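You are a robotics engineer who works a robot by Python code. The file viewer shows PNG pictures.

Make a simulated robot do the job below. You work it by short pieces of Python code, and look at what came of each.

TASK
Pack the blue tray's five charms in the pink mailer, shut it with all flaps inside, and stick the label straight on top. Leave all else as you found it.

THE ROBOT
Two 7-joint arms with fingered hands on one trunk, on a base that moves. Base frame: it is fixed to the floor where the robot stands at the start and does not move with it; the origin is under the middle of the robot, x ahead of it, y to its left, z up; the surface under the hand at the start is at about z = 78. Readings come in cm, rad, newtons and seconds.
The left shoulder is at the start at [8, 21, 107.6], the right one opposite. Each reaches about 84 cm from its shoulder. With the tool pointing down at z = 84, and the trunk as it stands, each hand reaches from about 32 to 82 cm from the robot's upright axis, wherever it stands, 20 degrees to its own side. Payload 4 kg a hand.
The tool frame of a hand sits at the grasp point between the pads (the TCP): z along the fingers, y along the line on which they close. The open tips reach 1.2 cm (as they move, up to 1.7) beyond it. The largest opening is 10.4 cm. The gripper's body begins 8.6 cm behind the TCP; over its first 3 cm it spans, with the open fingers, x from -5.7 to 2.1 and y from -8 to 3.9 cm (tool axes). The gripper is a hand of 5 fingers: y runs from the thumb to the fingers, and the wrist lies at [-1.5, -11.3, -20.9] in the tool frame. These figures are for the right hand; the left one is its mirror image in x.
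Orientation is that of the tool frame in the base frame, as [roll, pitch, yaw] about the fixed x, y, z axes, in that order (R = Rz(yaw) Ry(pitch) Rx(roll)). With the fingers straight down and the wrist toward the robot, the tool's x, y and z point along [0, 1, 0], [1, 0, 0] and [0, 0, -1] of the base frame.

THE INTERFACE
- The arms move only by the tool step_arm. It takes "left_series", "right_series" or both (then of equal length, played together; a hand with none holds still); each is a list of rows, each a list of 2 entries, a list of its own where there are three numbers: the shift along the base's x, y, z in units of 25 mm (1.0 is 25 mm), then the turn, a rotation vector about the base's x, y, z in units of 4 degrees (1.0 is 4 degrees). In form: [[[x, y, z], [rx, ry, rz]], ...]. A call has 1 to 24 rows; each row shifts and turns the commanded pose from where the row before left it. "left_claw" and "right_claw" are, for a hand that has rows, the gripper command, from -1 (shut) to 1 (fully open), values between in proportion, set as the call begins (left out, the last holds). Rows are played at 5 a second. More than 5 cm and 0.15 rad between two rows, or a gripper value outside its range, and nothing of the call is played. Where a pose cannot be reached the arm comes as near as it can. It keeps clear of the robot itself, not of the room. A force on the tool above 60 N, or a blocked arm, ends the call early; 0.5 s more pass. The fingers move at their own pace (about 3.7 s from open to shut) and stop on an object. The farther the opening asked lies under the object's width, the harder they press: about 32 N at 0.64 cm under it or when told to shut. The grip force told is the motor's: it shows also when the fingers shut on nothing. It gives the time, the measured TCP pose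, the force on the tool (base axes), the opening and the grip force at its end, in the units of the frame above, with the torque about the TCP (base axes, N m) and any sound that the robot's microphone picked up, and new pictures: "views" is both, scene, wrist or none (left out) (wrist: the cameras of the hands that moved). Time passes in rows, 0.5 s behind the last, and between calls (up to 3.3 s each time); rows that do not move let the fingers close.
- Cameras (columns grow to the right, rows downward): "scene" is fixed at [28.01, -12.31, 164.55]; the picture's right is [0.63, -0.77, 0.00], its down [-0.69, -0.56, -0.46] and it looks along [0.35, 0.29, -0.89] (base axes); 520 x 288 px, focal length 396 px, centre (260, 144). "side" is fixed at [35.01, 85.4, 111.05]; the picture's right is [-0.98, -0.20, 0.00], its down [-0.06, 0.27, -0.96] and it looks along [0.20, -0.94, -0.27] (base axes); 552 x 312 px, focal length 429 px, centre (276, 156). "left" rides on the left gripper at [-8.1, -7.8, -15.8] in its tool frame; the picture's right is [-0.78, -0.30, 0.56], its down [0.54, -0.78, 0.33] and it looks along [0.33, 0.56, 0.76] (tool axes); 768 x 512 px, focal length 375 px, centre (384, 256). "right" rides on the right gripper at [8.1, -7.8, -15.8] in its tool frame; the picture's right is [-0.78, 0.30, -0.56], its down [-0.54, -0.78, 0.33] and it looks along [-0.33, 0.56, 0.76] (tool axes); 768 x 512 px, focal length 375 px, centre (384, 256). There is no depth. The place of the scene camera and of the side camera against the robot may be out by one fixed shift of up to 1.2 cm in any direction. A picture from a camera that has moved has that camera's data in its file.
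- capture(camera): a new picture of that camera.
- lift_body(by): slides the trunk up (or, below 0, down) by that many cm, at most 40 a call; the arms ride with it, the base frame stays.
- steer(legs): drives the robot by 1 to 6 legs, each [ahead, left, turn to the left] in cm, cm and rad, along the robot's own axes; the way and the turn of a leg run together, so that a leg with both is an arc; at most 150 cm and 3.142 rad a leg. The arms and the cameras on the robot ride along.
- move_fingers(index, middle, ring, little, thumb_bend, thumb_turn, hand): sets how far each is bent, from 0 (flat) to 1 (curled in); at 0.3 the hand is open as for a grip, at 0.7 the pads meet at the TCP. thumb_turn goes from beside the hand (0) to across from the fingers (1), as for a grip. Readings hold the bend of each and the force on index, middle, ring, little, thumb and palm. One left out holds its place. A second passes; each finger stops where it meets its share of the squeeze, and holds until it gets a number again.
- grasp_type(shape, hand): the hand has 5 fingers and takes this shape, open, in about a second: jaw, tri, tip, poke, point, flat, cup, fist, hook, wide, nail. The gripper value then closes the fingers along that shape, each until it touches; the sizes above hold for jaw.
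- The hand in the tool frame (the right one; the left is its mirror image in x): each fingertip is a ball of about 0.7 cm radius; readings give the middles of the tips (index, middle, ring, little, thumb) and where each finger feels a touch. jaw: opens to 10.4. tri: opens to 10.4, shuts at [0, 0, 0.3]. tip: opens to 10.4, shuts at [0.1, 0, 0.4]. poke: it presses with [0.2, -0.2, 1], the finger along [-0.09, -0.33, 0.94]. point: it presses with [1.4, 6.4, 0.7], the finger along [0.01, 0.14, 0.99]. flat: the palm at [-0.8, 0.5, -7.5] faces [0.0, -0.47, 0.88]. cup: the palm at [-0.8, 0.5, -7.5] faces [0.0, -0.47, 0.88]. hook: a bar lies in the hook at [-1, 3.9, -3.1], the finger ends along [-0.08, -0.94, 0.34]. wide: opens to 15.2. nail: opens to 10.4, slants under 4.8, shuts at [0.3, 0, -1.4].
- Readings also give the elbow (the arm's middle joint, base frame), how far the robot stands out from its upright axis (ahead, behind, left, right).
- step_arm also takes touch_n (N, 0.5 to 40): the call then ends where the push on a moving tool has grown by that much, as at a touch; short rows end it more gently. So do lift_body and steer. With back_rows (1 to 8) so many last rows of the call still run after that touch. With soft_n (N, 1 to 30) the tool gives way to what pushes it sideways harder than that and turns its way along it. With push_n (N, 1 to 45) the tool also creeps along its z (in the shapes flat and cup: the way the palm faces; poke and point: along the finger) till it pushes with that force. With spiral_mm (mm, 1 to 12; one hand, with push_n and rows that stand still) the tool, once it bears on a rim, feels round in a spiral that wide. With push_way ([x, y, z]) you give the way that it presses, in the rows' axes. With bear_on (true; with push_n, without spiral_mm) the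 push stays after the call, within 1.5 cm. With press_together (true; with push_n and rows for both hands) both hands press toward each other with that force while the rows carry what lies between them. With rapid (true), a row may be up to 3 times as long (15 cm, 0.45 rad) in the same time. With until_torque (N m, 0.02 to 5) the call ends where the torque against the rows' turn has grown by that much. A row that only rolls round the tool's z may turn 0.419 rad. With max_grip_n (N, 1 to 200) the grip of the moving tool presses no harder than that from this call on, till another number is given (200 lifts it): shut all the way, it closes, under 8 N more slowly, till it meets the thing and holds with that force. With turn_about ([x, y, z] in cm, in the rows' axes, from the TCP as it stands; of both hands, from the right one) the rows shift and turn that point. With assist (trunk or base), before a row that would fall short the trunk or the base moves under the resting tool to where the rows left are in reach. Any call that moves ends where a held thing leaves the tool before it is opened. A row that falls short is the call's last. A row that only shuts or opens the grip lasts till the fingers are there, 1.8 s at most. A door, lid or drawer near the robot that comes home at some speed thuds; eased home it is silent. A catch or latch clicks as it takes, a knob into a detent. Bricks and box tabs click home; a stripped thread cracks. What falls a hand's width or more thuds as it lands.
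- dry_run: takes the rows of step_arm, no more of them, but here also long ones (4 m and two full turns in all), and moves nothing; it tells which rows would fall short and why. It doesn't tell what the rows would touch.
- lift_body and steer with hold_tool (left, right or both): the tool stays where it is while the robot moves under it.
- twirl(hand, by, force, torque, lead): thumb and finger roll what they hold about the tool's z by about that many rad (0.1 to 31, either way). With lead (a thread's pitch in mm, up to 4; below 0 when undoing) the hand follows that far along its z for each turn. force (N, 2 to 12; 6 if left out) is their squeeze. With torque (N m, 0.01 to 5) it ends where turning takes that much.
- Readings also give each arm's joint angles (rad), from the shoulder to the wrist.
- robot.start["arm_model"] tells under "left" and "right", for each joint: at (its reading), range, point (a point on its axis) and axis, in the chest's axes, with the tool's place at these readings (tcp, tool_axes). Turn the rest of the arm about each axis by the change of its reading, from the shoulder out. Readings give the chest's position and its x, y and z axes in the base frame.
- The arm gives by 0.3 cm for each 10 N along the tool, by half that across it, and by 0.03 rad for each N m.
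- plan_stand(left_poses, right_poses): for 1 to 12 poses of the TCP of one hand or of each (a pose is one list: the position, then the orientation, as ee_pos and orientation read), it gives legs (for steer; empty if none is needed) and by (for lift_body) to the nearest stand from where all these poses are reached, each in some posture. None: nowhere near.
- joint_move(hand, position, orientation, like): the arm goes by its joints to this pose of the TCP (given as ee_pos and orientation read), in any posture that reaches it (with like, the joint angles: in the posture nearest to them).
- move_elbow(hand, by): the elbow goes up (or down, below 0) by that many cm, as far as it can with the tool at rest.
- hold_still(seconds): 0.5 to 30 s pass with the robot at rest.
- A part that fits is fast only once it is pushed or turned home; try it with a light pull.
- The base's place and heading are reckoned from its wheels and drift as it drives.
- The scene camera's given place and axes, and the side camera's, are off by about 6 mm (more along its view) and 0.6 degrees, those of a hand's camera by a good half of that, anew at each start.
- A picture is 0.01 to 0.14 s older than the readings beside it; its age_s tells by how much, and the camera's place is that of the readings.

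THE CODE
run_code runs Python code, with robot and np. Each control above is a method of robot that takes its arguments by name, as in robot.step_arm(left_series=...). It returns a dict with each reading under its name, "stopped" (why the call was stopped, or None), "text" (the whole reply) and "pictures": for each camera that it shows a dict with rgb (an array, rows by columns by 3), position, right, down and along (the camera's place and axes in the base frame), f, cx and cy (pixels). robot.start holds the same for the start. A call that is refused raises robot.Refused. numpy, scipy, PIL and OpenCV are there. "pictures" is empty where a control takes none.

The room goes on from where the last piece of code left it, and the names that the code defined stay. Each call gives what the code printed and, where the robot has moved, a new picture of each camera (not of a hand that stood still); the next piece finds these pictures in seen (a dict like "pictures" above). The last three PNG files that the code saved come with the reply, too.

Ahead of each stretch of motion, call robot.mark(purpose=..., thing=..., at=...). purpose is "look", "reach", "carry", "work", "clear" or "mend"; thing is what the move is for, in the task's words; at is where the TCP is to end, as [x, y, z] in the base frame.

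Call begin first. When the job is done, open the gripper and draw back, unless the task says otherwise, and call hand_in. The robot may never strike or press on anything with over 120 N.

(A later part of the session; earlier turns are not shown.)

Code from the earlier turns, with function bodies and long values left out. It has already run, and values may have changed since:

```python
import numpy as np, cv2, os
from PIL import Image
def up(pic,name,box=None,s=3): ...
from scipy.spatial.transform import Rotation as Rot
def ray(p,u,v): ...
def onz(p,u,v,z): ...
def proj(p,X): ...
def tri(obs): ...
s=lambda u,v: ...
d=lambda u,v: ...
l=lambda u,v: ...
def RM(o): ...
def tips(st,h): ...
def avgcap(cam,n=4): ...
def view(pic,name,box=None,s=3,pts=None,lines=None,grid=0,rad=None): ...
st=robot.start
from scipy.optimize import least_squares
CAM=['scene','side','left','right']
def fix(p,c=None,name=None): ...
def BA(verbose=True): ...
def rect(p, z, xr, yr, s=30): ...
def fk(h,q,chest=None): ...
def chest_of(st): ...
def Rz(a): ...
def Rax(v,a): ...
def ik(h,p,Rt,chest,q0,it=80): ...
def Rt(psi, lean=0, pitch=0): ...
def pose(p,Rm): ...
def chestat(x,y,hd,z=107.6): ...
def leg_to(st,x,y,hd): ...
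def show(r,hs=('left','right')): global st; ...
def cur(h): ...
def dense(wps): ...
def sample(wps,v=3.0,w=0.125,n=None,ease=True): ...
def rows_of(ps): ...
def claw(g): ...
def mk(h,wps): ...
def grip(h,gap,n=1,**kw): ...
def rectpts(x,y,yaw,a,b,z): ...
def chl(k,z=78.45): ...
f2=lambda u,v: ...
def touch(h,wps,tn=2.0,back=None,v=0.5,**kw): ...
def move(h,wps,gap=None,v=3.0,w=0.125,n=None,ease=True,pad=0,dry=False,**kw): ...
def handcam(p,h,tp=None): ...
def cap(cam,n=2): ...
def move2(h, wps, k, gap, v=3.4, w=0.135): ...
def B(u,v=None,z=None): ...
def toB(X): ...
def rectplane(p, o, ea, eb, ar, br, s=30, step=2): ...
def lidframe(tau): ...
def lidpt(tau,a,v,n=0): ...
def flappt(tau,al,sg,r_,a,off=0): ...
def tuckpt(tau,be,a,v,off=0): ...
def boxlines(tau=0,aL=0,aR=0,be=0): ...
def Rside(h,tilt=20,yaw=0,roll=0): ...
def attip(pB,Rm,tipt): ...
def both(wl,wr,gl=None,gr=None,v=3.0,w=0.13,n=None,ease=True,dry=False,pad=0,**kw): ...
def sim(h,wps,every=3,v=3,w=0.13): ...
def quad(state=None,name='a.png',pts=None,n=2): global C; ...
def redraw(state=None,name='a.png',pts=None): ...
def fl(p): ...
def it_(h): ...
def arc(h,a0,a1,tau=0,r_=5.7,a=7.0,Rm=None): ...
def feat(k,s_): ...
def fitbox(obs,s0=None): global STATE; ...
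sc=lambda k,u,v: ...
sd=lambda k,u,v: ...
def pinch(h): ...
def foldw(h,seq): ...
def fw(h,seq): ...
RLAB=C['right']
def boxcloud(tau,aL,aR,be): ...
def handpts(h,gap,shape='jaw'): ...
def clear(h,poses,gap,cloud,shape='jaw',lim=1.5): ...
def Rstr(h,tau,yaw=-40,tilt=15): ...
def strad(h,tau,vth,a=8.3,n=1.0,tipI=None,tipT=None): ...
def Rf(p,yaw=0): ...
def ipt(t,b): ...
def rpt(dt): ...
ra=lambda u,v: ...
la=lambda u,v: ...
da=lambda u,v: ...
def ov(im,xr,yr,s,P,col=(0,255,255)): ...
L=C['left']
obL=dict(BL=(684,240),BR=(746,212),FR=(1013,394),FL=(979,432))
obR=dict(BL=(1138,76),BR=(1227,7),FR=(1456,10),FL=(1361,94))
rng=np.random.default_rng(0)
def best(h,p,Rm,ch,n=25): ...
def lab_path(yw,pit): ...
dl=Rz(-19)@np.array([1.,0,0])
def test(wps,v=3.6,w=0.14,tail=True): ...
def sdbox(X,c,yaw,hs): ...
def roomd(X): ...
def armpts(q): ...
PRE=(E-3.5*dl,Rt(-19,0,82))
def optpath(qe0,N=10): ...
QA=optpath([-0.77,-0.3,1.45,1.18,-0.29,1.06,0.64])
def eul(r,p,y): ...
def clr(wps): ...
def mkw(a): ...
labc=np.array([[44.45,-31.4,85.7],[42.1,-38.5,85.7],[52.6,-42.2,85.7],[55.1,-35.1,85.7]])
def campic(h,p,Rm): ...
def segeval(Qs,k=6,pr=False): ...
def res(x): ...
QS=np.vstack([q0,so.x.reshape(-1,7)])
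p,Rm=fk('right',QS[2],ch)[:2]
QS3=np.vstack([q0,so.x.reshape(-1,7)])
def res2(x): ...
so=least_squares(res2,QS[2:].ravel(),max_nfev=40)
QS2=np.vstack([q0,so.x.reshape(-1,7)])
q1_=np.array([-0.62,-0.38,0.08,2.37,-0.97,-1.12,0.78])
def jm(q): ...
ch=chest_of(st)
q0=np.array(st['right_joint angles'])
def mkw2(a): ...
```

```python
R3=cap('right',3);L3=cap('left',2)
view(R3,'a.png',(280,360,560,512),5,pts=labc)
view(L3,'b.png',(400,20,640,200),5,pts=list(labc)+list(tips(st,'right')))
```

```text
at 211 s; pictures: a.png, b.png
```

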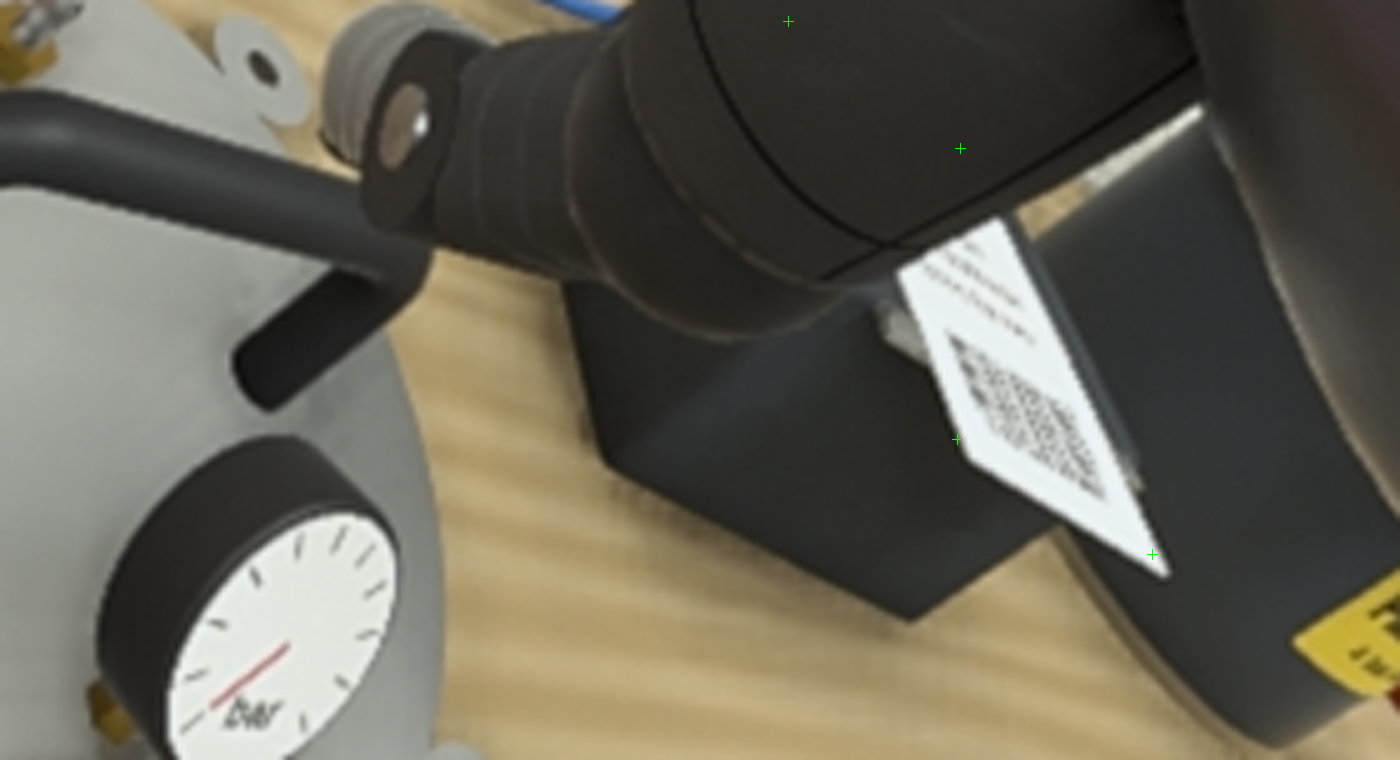

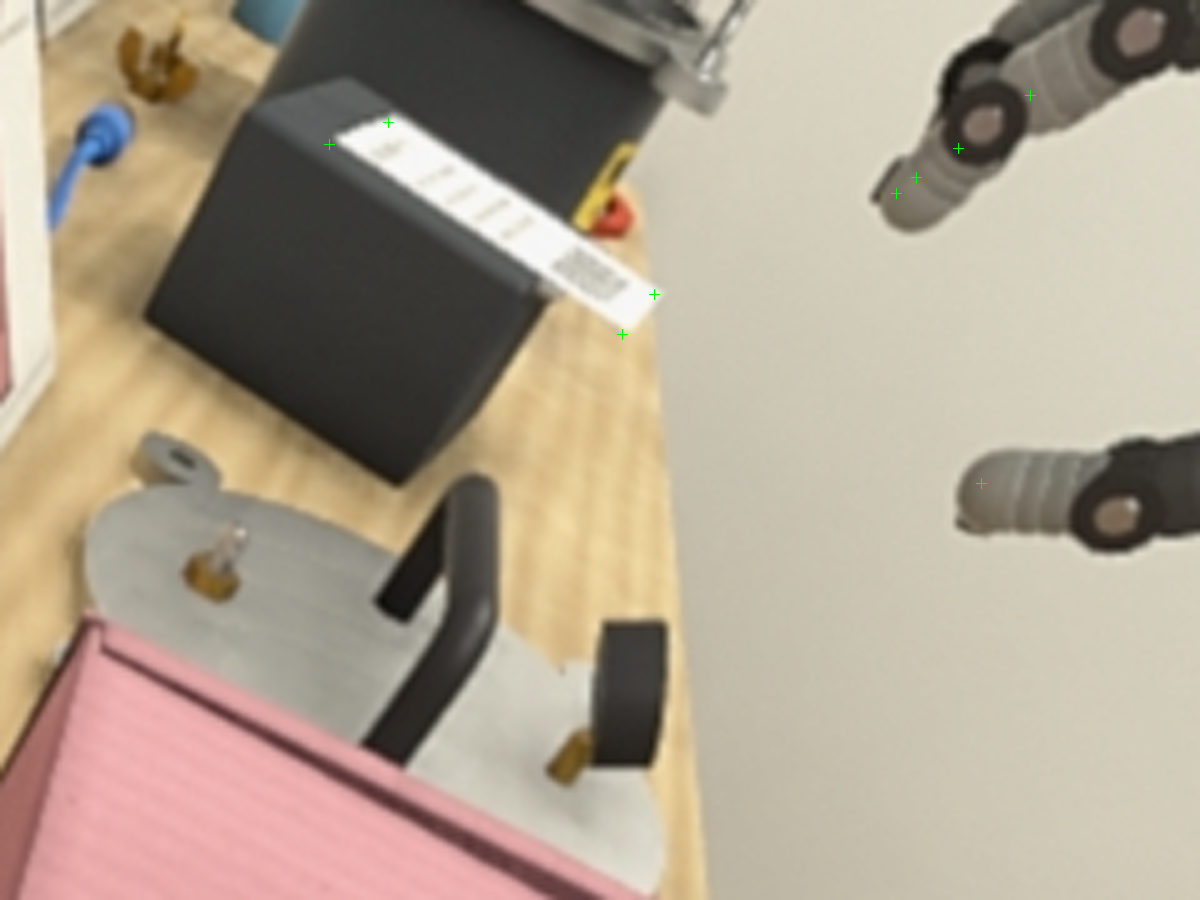

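```python
oR3=dict(FL=(280+967/5,360+458/5),FR=(280+1170/5,360+577/5))
for k in oR3:
    print(k,tri([(R3,*oR3[k]),(RLAB,obR[k][0]/2,obR[k][1]/2),(L,330+obL[k][0]/5-3,obL[k][1]/5-1.5)]))
E=np.array([43.2,-34.2,85.9]);PRE=(E-3.2*dl,Rt(-19,0,84))
a0=dict(x2=44.5,z2=92.7,r2=135,w2=66,x3=41.6,z3=91,r3=119,w3=70)
print(test(mkw2(a0),3.5,.13),clr(mkw2(a0)))
assert 'every' in test(mkw2(a0),3.5,.13)[1]
move('right',mkw2(a0),gap=3.0,v=3.5,w=.13)
R4=cap('right',3);L4=cap('left',3)
view(R4,'a.png',(200,200,500,420),4,pts=list(labc)+list(tips(st,'right')))
view(L4,'b.png',(450,20,630,150),7,pts=list(labc)+list(tips(st,'right')))
print(st['right_fingertips'])
```

```text
FL (array([ 44.45, -32.33,  85.38]), [array([-0.7, -1.8]), array([ 1.6, -2.7]), array([-0.3,  1.8])])
FR (array([ 41.97, -39.7 ,  85.37]), [array([-1.6, -2.1]), array([ 3.2, -3.2]), array([-0.3,  1.3])])
(11, 'every row is in reach') 2.836501329324152
t 214.5 stopped None base [8.42, 18.54, -0.127] chest [8.96, 18.24, 116.62]
  > right joints allow a turn about the tool's z of: [4.189, -3.665]
  right [40.28, -33.07, 85.94] [1.68, 0.0, 1.234] F [-0.1, 0.2, -0.7] gap 2.85 grip 0.0 [0.0, 0.0, 0.0, 0.1, 0.0, 0.0] 
     q [0.438, -0.099, 0.698, 1.239, -0.738, 1.314, 0.885] elb [10.83, -0.12, 86.96]
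[[0.6, 2.2, 0.48], [-1.08, 2.24, 0.33], [-2.68, 2.16, -0.05], [-4.27, 2.56, -1.17], [-0.03, -2.21, 0.24]]
at 215 s; pictures: scene, right, side, a.png, b.png
```

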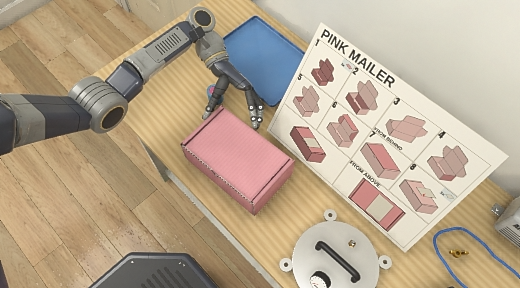

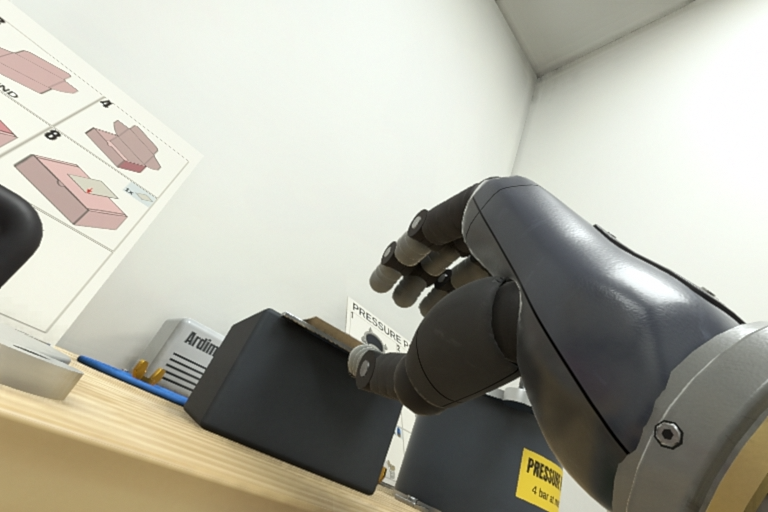

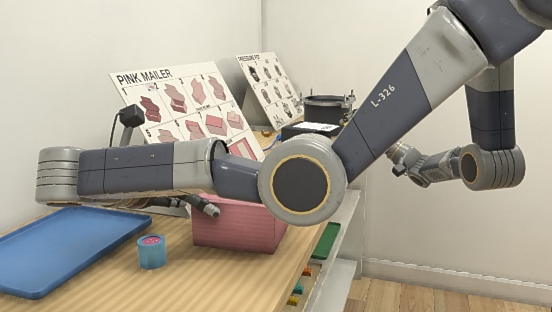

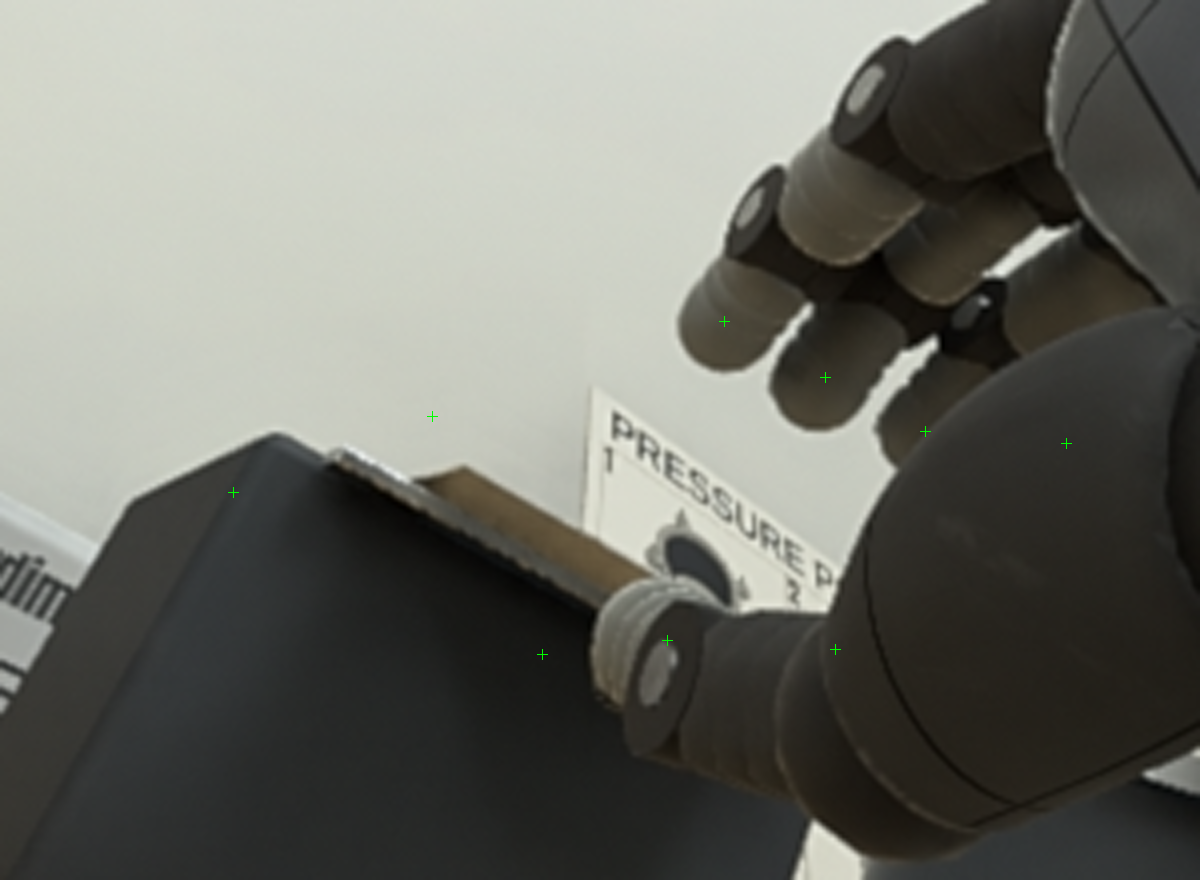

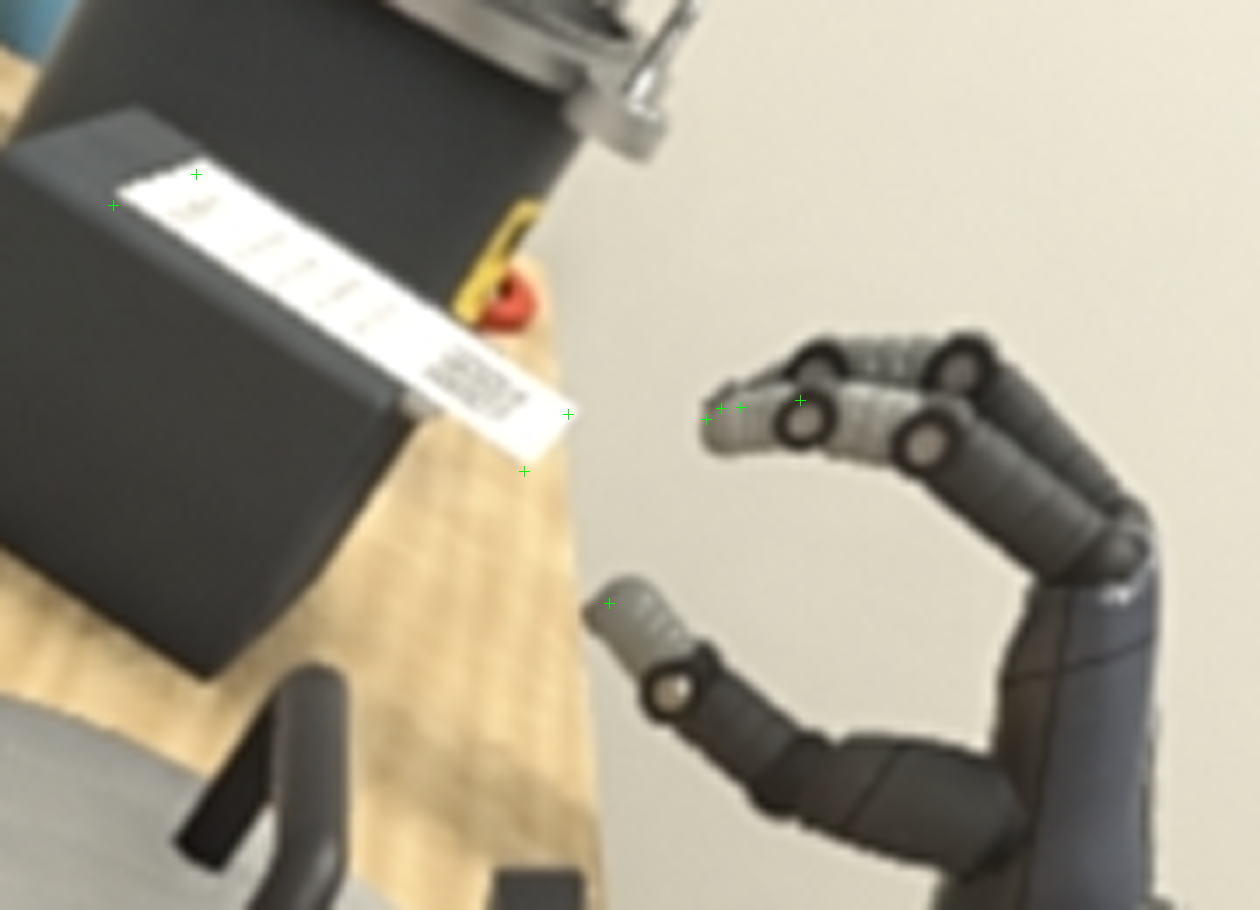

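```python
FLp=tri([(R4,316,316.5),(R3,*oR3['FL'])]);print(FLp)
print(tri([(R4,316,316.5),(R3,*oR3['FL']),(RLAB,obR['FL'][0]/2,obR['FL'][1]/2),(L,330+obL['FL'][0]/5-2.7,obL['FL'][1]/5-1)]))
z=FLp[0][2]
print('FR',onz(R3,*oR3['FR'],z),'edge',onz(R4,200+650/4,200+578/4,z),'left edge',onz(R3,280+898/5,360+272/5,z),'right edge',onz(R3,280+998/5,360+218/5,z))
for k in obR: print(k,onz(RLAB,obR[k][0]/2,obR[k][1]/2,z))
print('bar',tri([(R4,200+342/4,200+452/4),(R3,280+892/5,360+330/5)]),onz(R4,200+600/4,200+588/4,z-.1))
print('block',onz(R3,280+610/5,360+467/5,78),onz(R3,280+912/5,360+622/5,78))
```

```text
(array([ 44.28, -32.17,  85.37]), [array([ 0.7, -0.4]), array([-0.4, -0.1])])
(array([ 44.43, -32.25,  85.39]), [array([ 0.1, -0.2]), array([-0.8, -1.6]), array([ 1.8, -2.4]), array([-0.4,  1.4])])
FR [ 41.74 -39.84  85.37] edge [ 43.57 -35.62  85.37] left edge [ 48.46 -34.09  85.37] right edge [ 50.82 -42.94  85.37]
BL [ 55.14 -35.36  85.37]
BR [ 52.63 -42.59  85.37]
FR [ 42.13 -39.12  85.37]
FL [ 44.49 -31.88  85.37]
bar (array([ 46.98, -31.98,  85.34]), [array([ 0.8, -0.4]), array([-0.5, -0. ])]) [ 45.05 -36.12  85.27]
block [ 48.09 -31.96  78.  ] [ 44.32 -42.89  78.  ]
at 215 s; pictures: none, as the robot has not moved
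```

```python
E=np.array([43.12,-35.9,85.38]);Rg=Rt(-19,0,88)
robot.mark(purpose='reach',thing='label',at=(E+0.75*dl).tolist())
move('right',[(E-1.0*dl,Rt(-19,0,87)),(E+0.75*dl,Rg)],gap=2.2,v=1.5,w=.06)
grip('right',0,n=3,max_grip_n=12)
R5=cap('right',3);L5=cap('left',3)
view(R5,'a.png',(160,180,500,420),3,pts=list(tips(st,'right')))
view(L5,'b.png',(450,20,630,150),7)
print(st['right_fingertips'],st.get('right_touch'))
```

```text
t 215.9 stopped None base [8.42, 18.54, -0.127] chest [8.97, 18.23, 116.62]
  > right joints allow a turn about the tool's z of: [1.571, -3.665]
  right [43.74, -36.06, 85.31] [1.605, 0.0, 1.245] F [-0.2, -0.1, 0.0] gap 2.14 grip 0.0 [0.0, 0.0, 0.0, 0.0, 0.0, 0.1] 
     q [0.489, 0.126, 0.759, 1.002, -0.862, 1.443, 0.855] elb [16.32, -3.81, 86.67]
t 217.7 stopped None base [8.42, 18.54, -0.127] chest [8.92, 18.29, 116.63]
  > right joints allow a turn about the tool's z of: [1.571, -3.665]
  right [43.75, -36.12, 85.64] [1.599, 0.003, 1.243] F [0.1, 0.9, 6.7] gap 0.0 grip 11.8 [11.6, 2.7, 1.5, 0.1, 9.4, 0.1] 
     q [0.489, 0.127, 0.759, 1.004, -0.86, 1.445, 0.855] elb [16.32, -3.81, 86.67]
[[0.62, 0.43, 0.39], [-1.11, 0.52, 0.35], [-2.75, 0.6, 0.01], [-4.2, 0.19, -1.24], [0.01, -0.59, 0.16]] [[0.57, 0.0, 0.6], [-1.13, 0.01, 0.44], [-2.63, -0.08, 0.0], None, [-0.04, -0.07, 0.23]]
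at 218 s; pictures: scene, right, side, a.png, b.png
```

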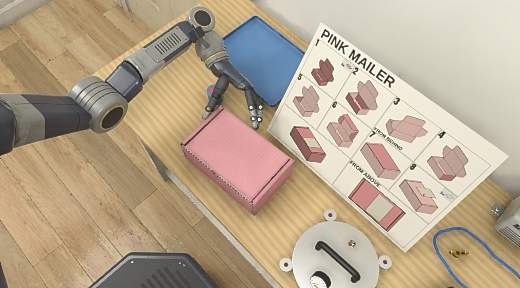

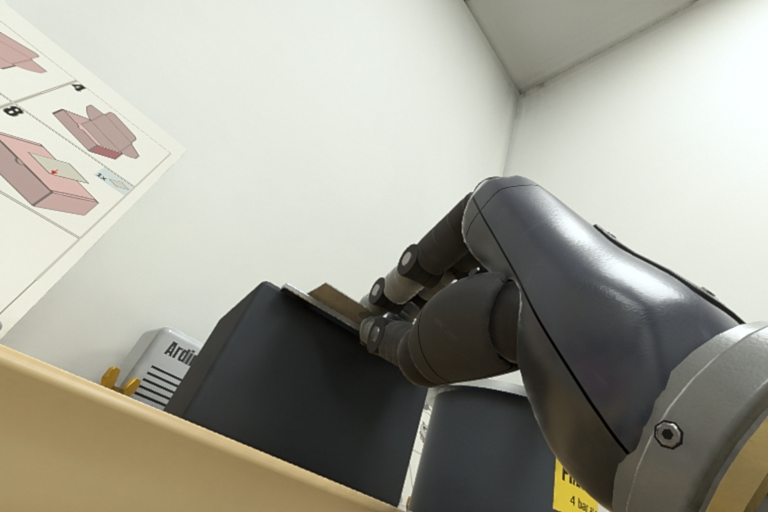

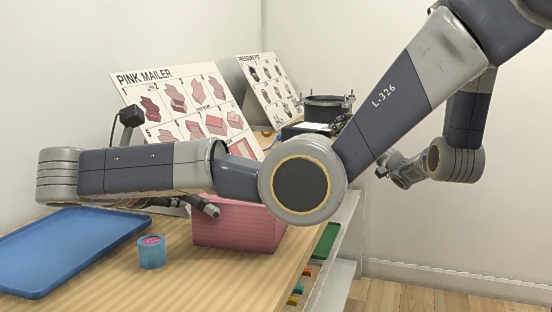

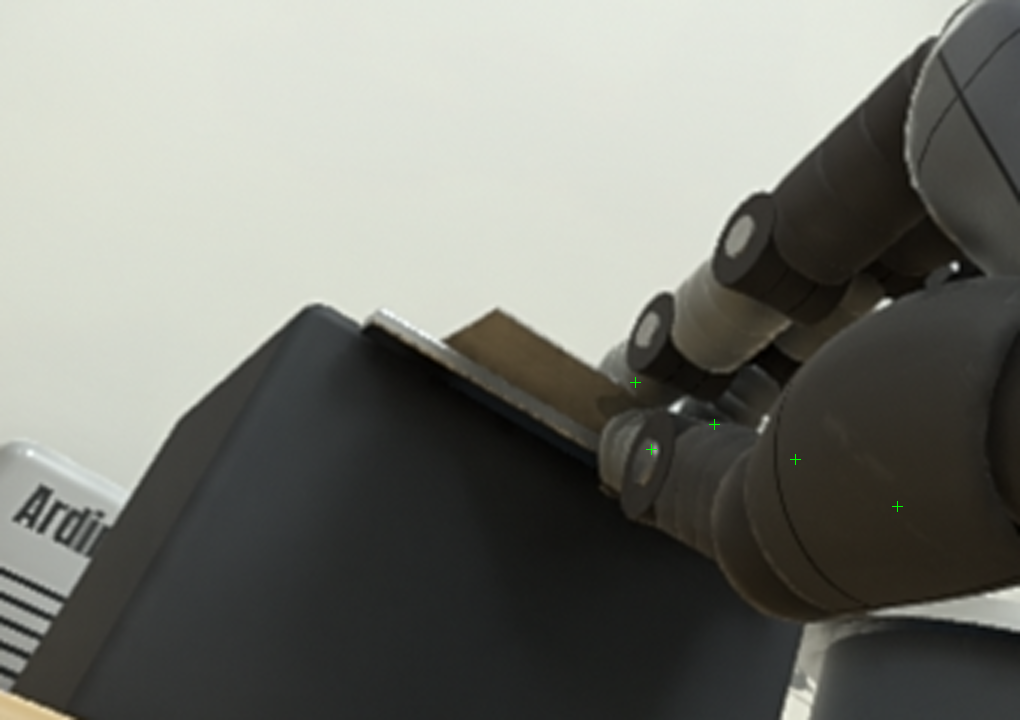

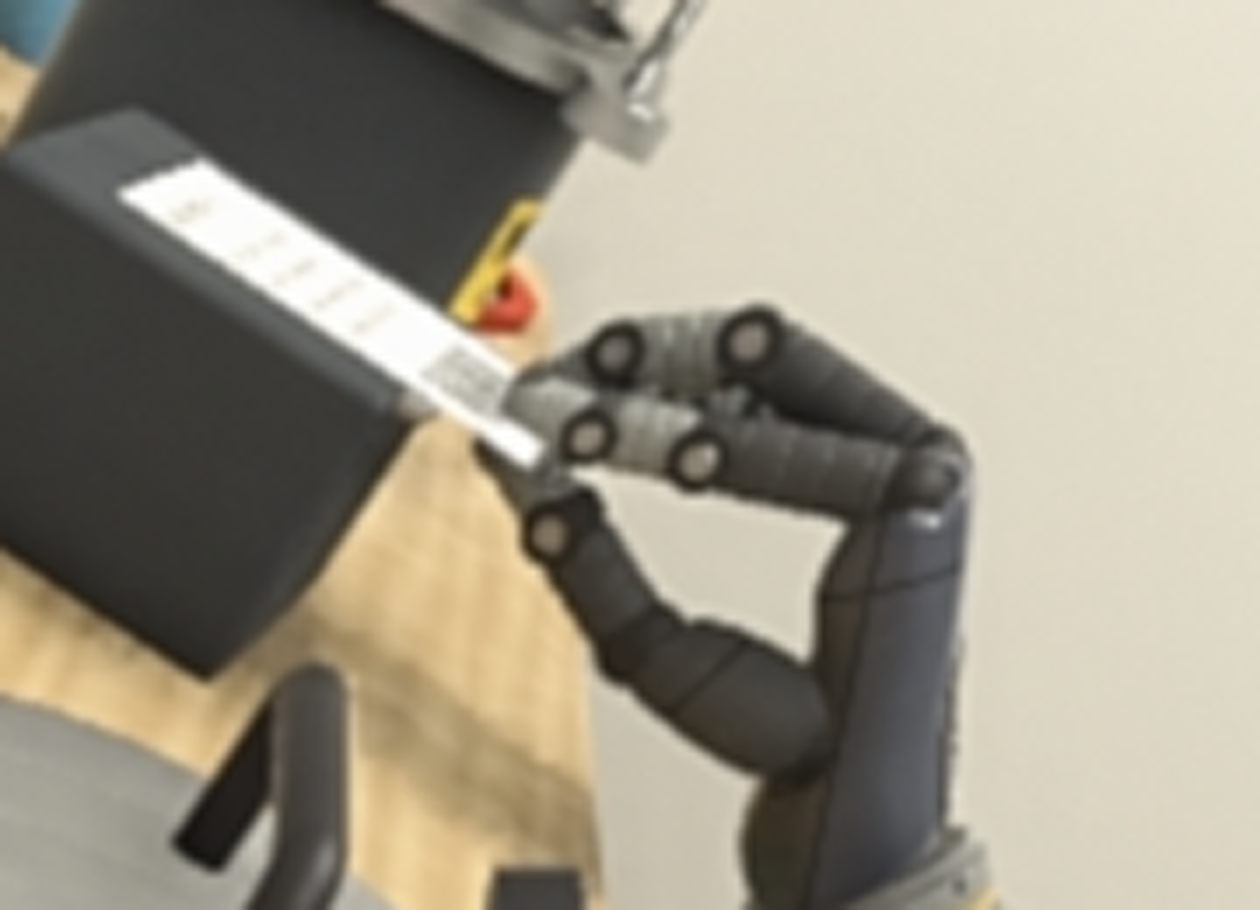

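```python
PG,RG=cur('right')
tg=PG-1.2*dl+[0,0,2.2]
robot.mark(purpose='carry',thing='label',at=B(-4.9,-1.5,89.2).tolist())
r=touch('right',[tg],tn=18,v=0.5)
R6=cap('right',3);L6=cap('left',3)
view(R6,'a.png',(160,180,500,420),3,pts=list(tips(st,'right')))
view(L6,'b.png',(450,10,630,140),7)
print(st['right_fingertips'],st.get('right_touch'))
```

```text
t 219.4 stopped None base [8.42, 18.54, -0.127] chest [8.97, 18.22, 116.62]
  > right joints allow a turn about the tool's z of: [1.571, -3.665]
  right [42.78, -35.6, 87.53] [1.602, 0.0, 1.24] F [0.6, -0.4, 0.4] gap 0.0 grip 12.1 [8.5, 3.0, 0.0, 0.0, 11.5, 0.0] 
     q [0.461, 0.058, 0.747, 1.134, -0.813, 1.377, 0.906] elb [15.07, -2.8, 86.36]
[[0.63, 0.19, 0.43], [-1.11, 0.52, 0.35], [-2.72, 0.31, -0.11], [-4.2, 0.19, -1.24], [0.04, -0.7, 0.32]] [[0.49, -0.21, 0.38], [-1.18, -0.15, 0.44], None, None, [-0.01, -0.16, 0.36]]
at 219 s; pictures: scene, right, side, a.png, b.png
```

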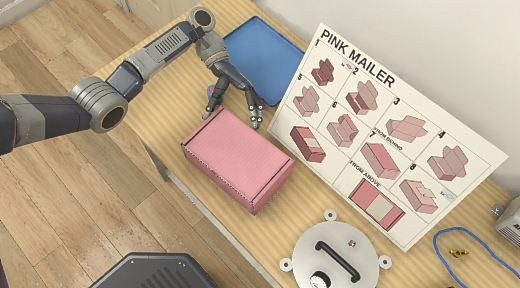

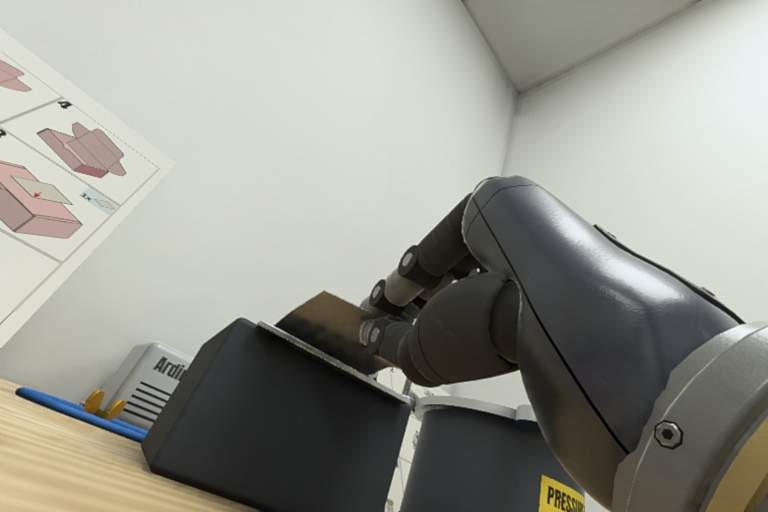

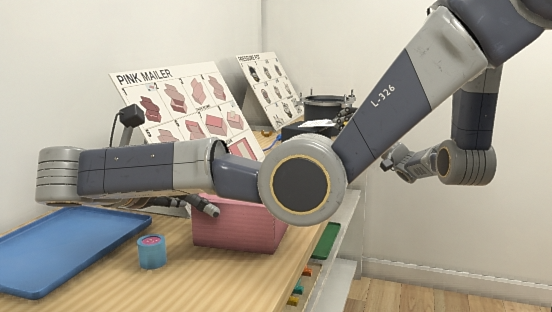

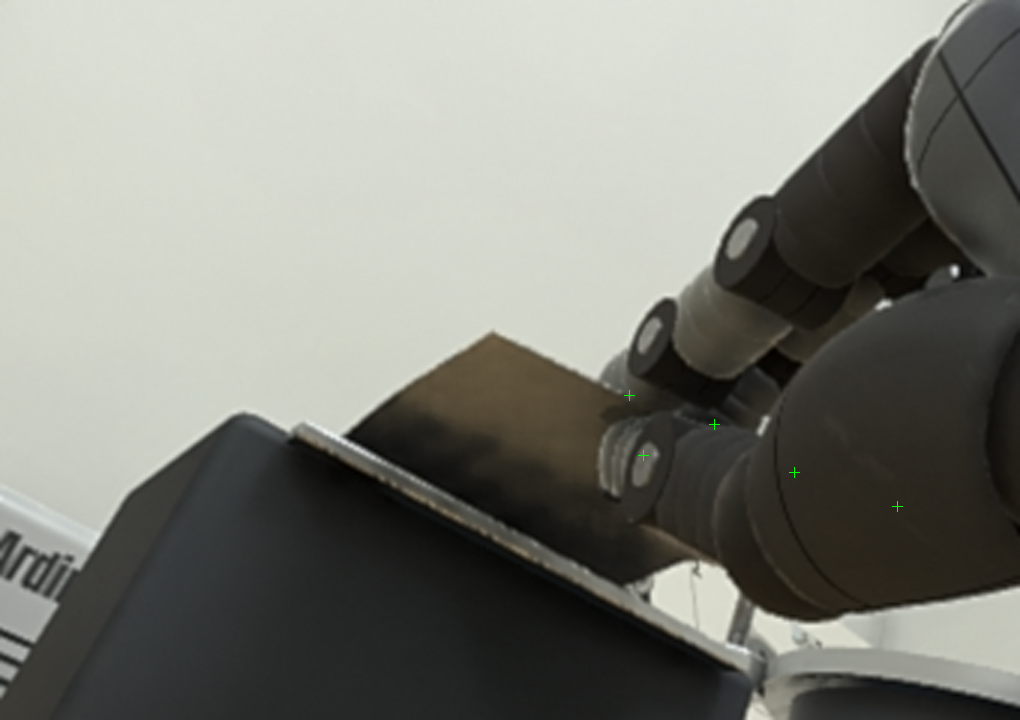

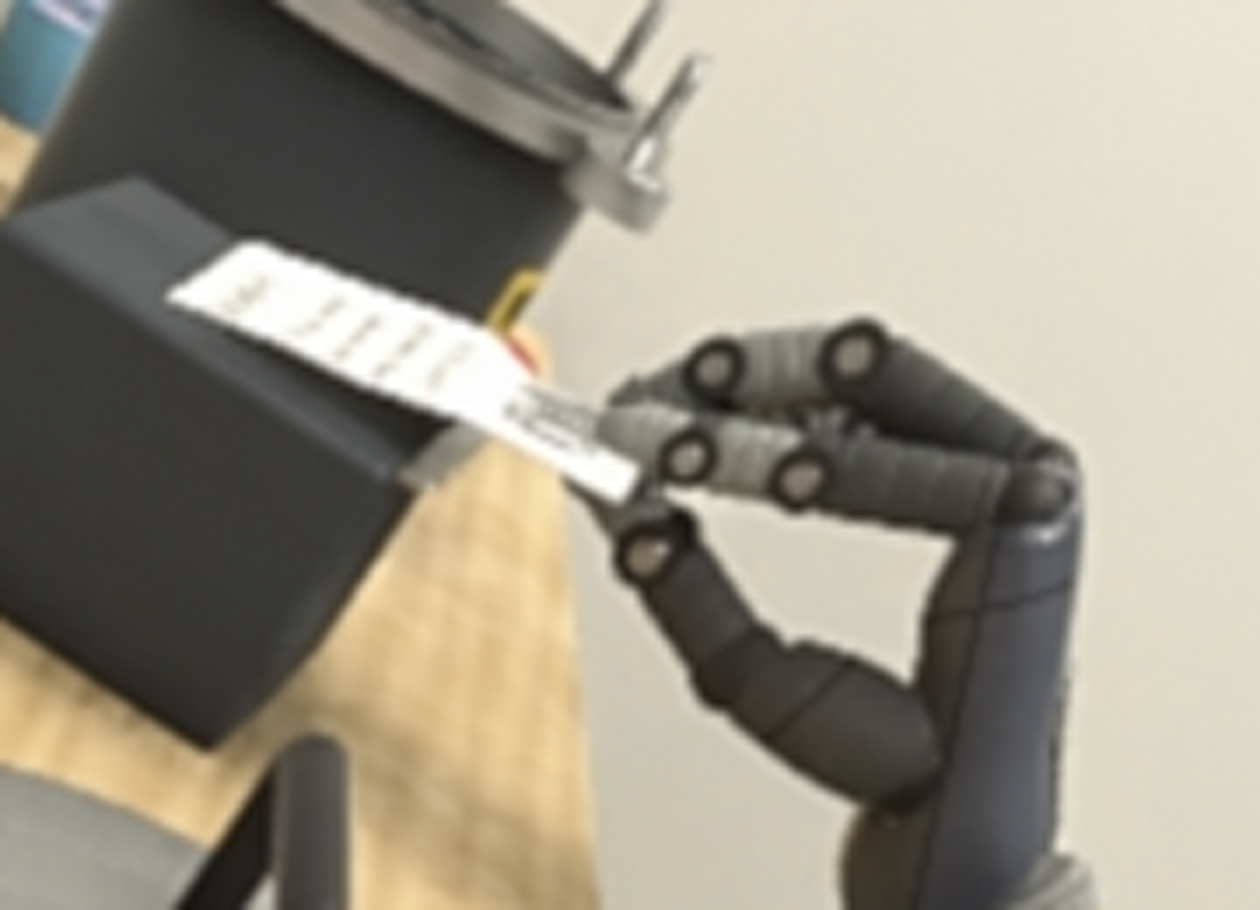

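```python
p,Rm=cur('right')
wps=[(p+[0,0.3,3.2],Rm),(np.array([43.8,-28,93.7]),Rt(-16,0,88)),(np.array([47,-7,94.3]),Rt(-8,0,86))]
move('right',wps+[(B(-4.9,-1.5,93),Rt(-2,0,84)),(B(-4.9,-1.5,89),Rt(-2,0,80))],dry=True)
move('right',wps,v=2.6,w=.08)
C={k:cap(k,3) for k in CAM}
print(st['right_fingertips'],st.get('right_touch'))
view(C['left'],'a.png',(430,0,700,180),5);view(C['scene'],'b.png',(230,170,400,288),7);view(C['right'],'c.png',(160,200,520,460),3)
```

```text
22 every row is in reach
right fingertips at the last pose, as now bent (base frame): [[49.6, 14.0, 89.2], [49.6, 12.3, 89.5], [49.0, 10.8, 89.4], [47.9, 9.3, 89.5], [49.4, 13.4, 88.3]]
t 222.9 stopped None base [8.42, 18.54, -0.127] chest [8.94, 18.3, 116.65]
  > right joints allow a turn about the tool's z of: [0.0, -2.793]
  right [46.59, -7.06, 94.22] [1.636, 0.0, 1.434] F [1.2, 0.4, -0.4] gap 0.0 grip 11.9 [8.0, 3.4, 0.0, 0.0, 11.4, 0.0] 
     q [0.398, -0.578, -0.136, 1.798, -0.332, 0.958, 0.286] elb [-1.91, 5.28, 92.75]
[[0.63, 0.19, 0.43], [-1.1, 0.5, 0.28], [-2.72, 0.31, -0.11], [-4.2, 0.19, -1.24], [0.02, -0.76, 0.28]] [[0.5, -0.22, 0.36], [-1.09, 0.0, 0.33], None, None, [0.1, -0.23, 0.29]]
at 223 s; pictures: scene, right, side, a.png, b.png, c.png
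```

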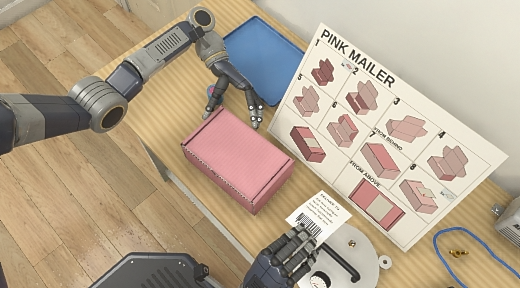

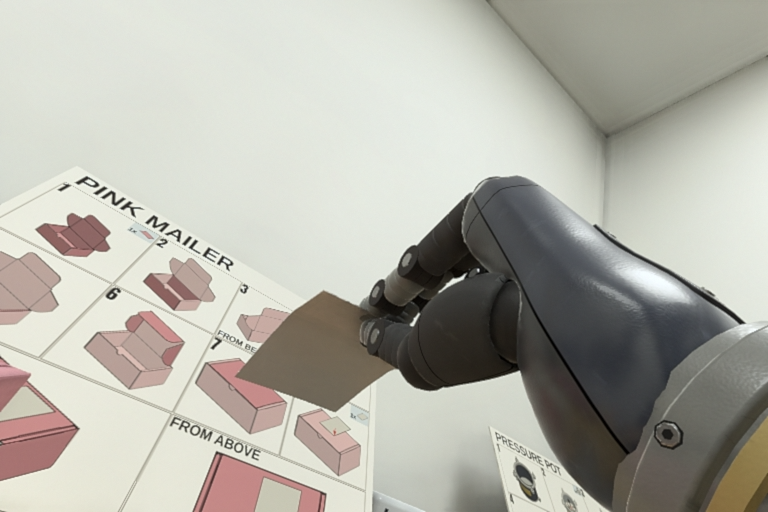

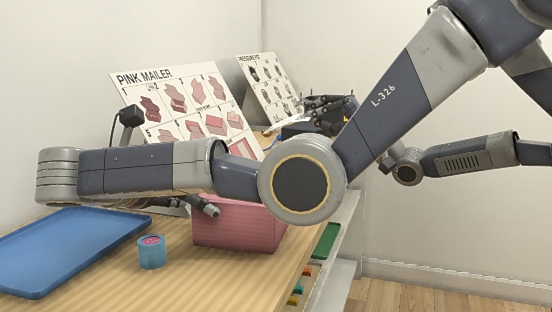

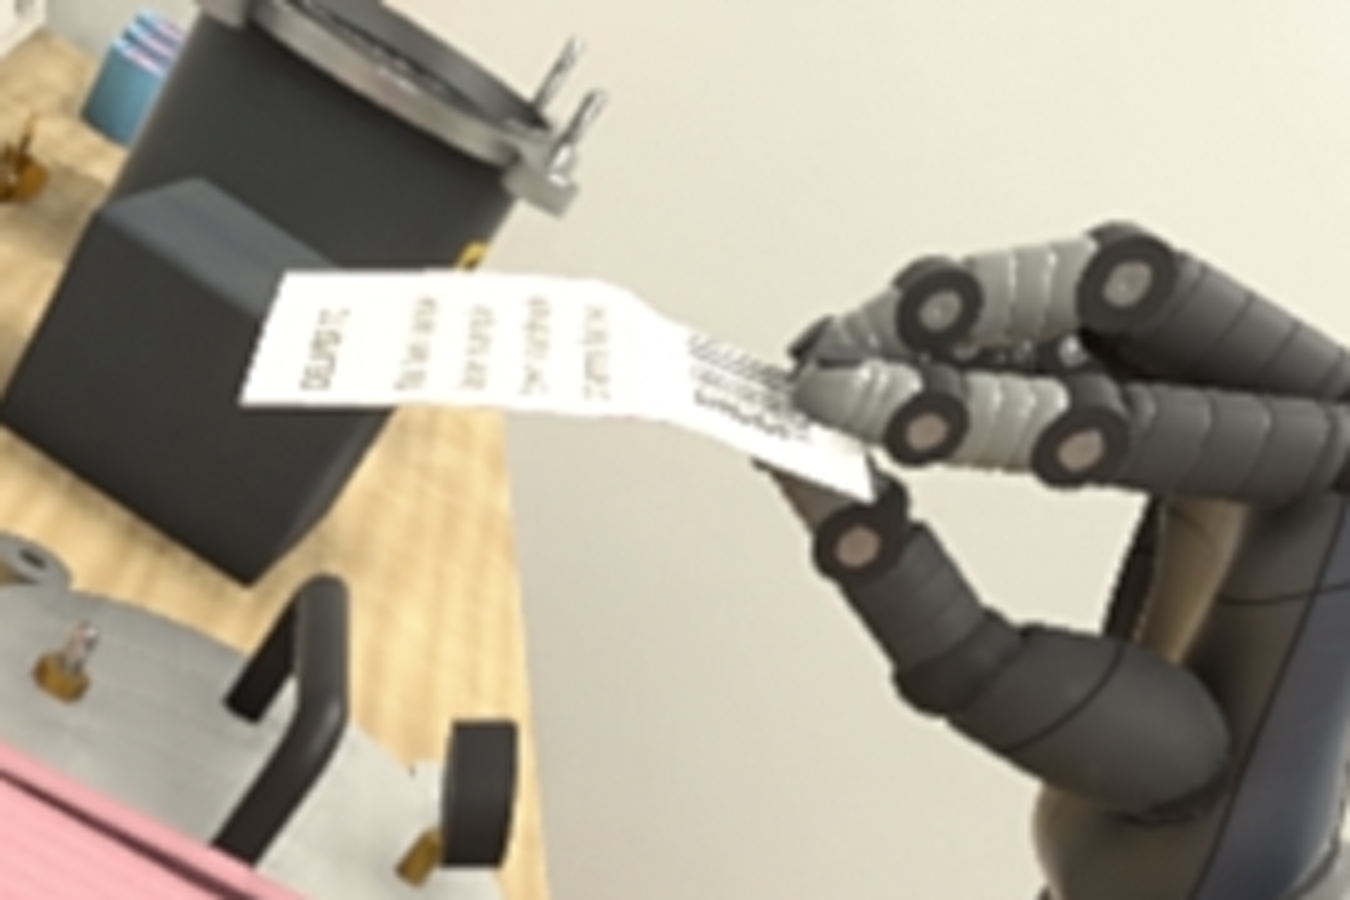

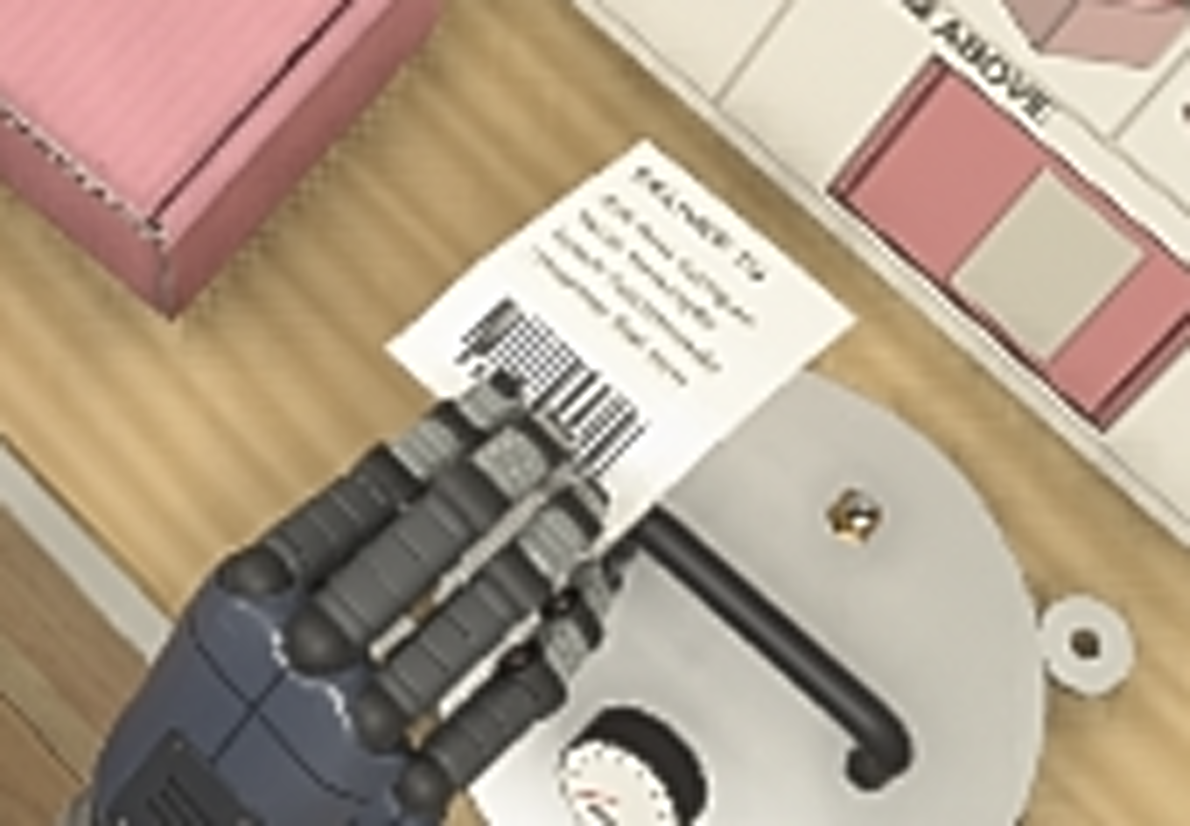

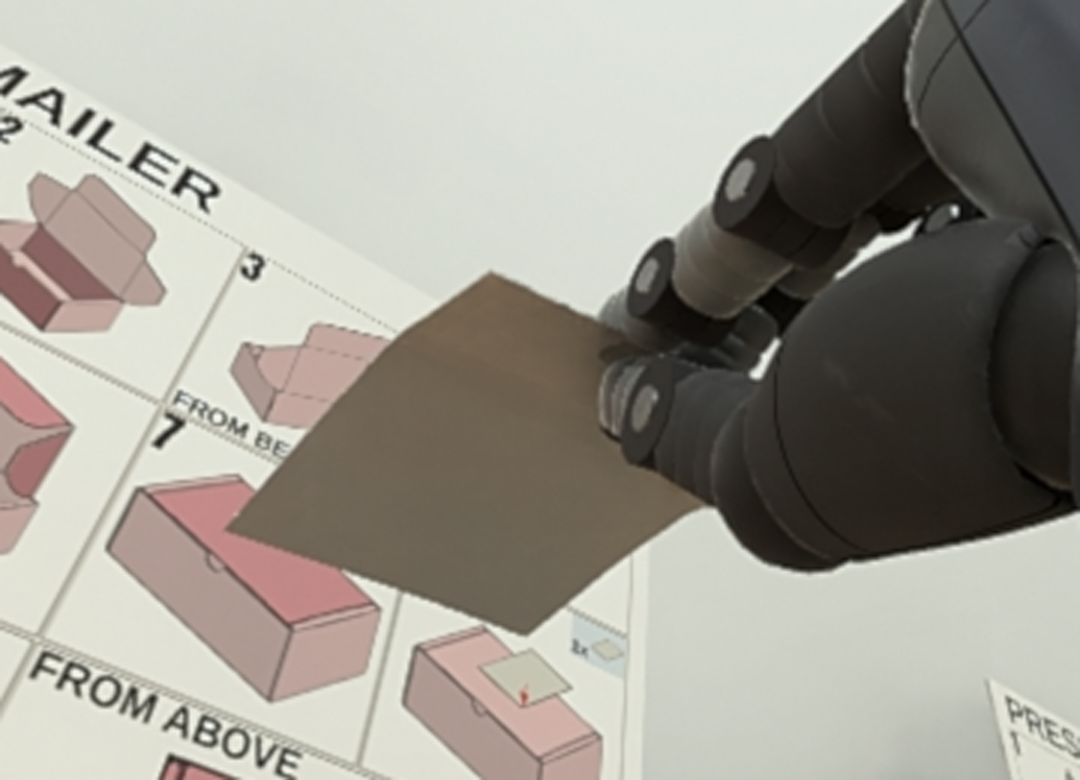

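```python
def labmodel(x):
    # x: pos(3, tool) of near edge centre, rotvec deg(3), a1,a2 (droop), L, W
    Rl=Rot.from_euler('xyz',x[3:6],degrees=True).as_matrix();o={};c=np.zeros(3);ang=0
    for nm,a in(('F',None),('1',0),('2',x[6]),('B',x[7])):
        if a is not None:
            ang+=np.radians(a);c=c+x[8]/3*np.array([0,-np.sin(ang),np.cos(ang)])
        for s_,sg in(('L',1),('R',-1),('C',0)): o[nm+s_]=x[:3]+Rl@(c+[sg*x[9]/2,0,0])
    return o
def fitlab(obs,x0,pri=None):
    p,Rm=cur('right');cams=['left','scene','right']
    def res(x):
        m=labmodel(x[:10]);off=x[10:].reshape(3,2)
        return np.r_[np.concatenate([(proj(C[c],p+Rm@m[k])+off[cams.index(c)]-[u,v])/(0.3 if c=='scene' else .6)/(3 if k[0] in '12' else 1) for c,k,u,v in obs]),off[0]/4,off[1]/2,off[2]/1.2,(x[:10]-x0)*(pri if pri is not None else 1e-3)]
    so=least_squares(res,np.r_[x0,np.zeros(6)]);print(so.x.round(2),'res',so.fun[:2*len(obs)].round(1));return so.x[:10]
obs=[('left',k,430+u/5,v/5) for k,u,v in(('BL',240,404),('BR',286,271),('FL',875,501),('1L',660,421),('1R',615,285))]+[('scene',k,230+u/7,170+v/7) for k,u,v in(('BL',645,139),('BR',857,320),('FL',386,348))]+[('right',k,160+u/3,200+v/3) for k,u,v in(('BL',226,529),('BR',526,636),('FL',491,271),('1L',394,340))]
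XL=fitlab(obs,np.array([0,-.2,-.7,0,0,0,20,5,11.3,7.7]))
p,Rm=cur('right')
for k,v in labmodel(XL).items(): print(k,v.round(2),(p+Rm@v).round(2))
# sheet's drawing
P4=np.float32([[254,221],[333,269],[305,322],[216,282]])
Hm=cv2.getPerspectiveTransform(P4-.5,np.float32([[50,50],[50+860,50],[50+860,50+536],[50,50+536]]))
Image.fromarray(cv2.warpPerspective(R3['rgb'],Hm,(960,640),flags=cv2.INTER_CUBIC)).save('a.png')
```

```text
[ -0.28  -0.1   -0.27   4.26   0.62  -5.1  -11.51  59.98  12.63   7.7    4.27   0.65   1.85   0.53   0.25   0.73] res [ 0.2 -0.7 -0.4  1.4 -0.8 -0.4 -0.8 -0.7  3.2 -0.5  0.6  0.5  0.  -0.2 -0.8 -0.4 -1.1 -0.4  0.6 -0.5  0.9  0.3 -1.5  1. ]
FL [ 3.55 -0.44 -0.31] [46.74 -3.5  93.8 ]
FR [-4.11  0.25 -0.22] [ 45.82 -11.11  94.48]
FC [-0.28 -0.1  -0.27] [46.28 -7.3  94.14]
1L [ 3.57 -0.75  3.89] [50.87 -4.05 93.21]
1R [-4.1  -0.07  3.97] [ 49.96 -11.66  93.89]
1C [-0.26 -0.41  3.93] [50.42 -7.85 93.55]
2L [ 3.66 -0.23  8.07] [55.05 -4.53 93.47]
2R [-4.    0.46  8.15] [ 54.13 -12.14  94.14]
2C [-0.17  0.11  8.11] [54.59 -8.34 93.81]
BL [ 3.39 -3.57 10.62] [57.32 -5.12 89.97]
BR [-4.28 -2.88 10.7 ] [ 56.4  -12.73  90.65]
BC [-0.44 -3.23 10.66] [56.86 -8.92 90.31]
at 223 s; pictures: a.png
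```

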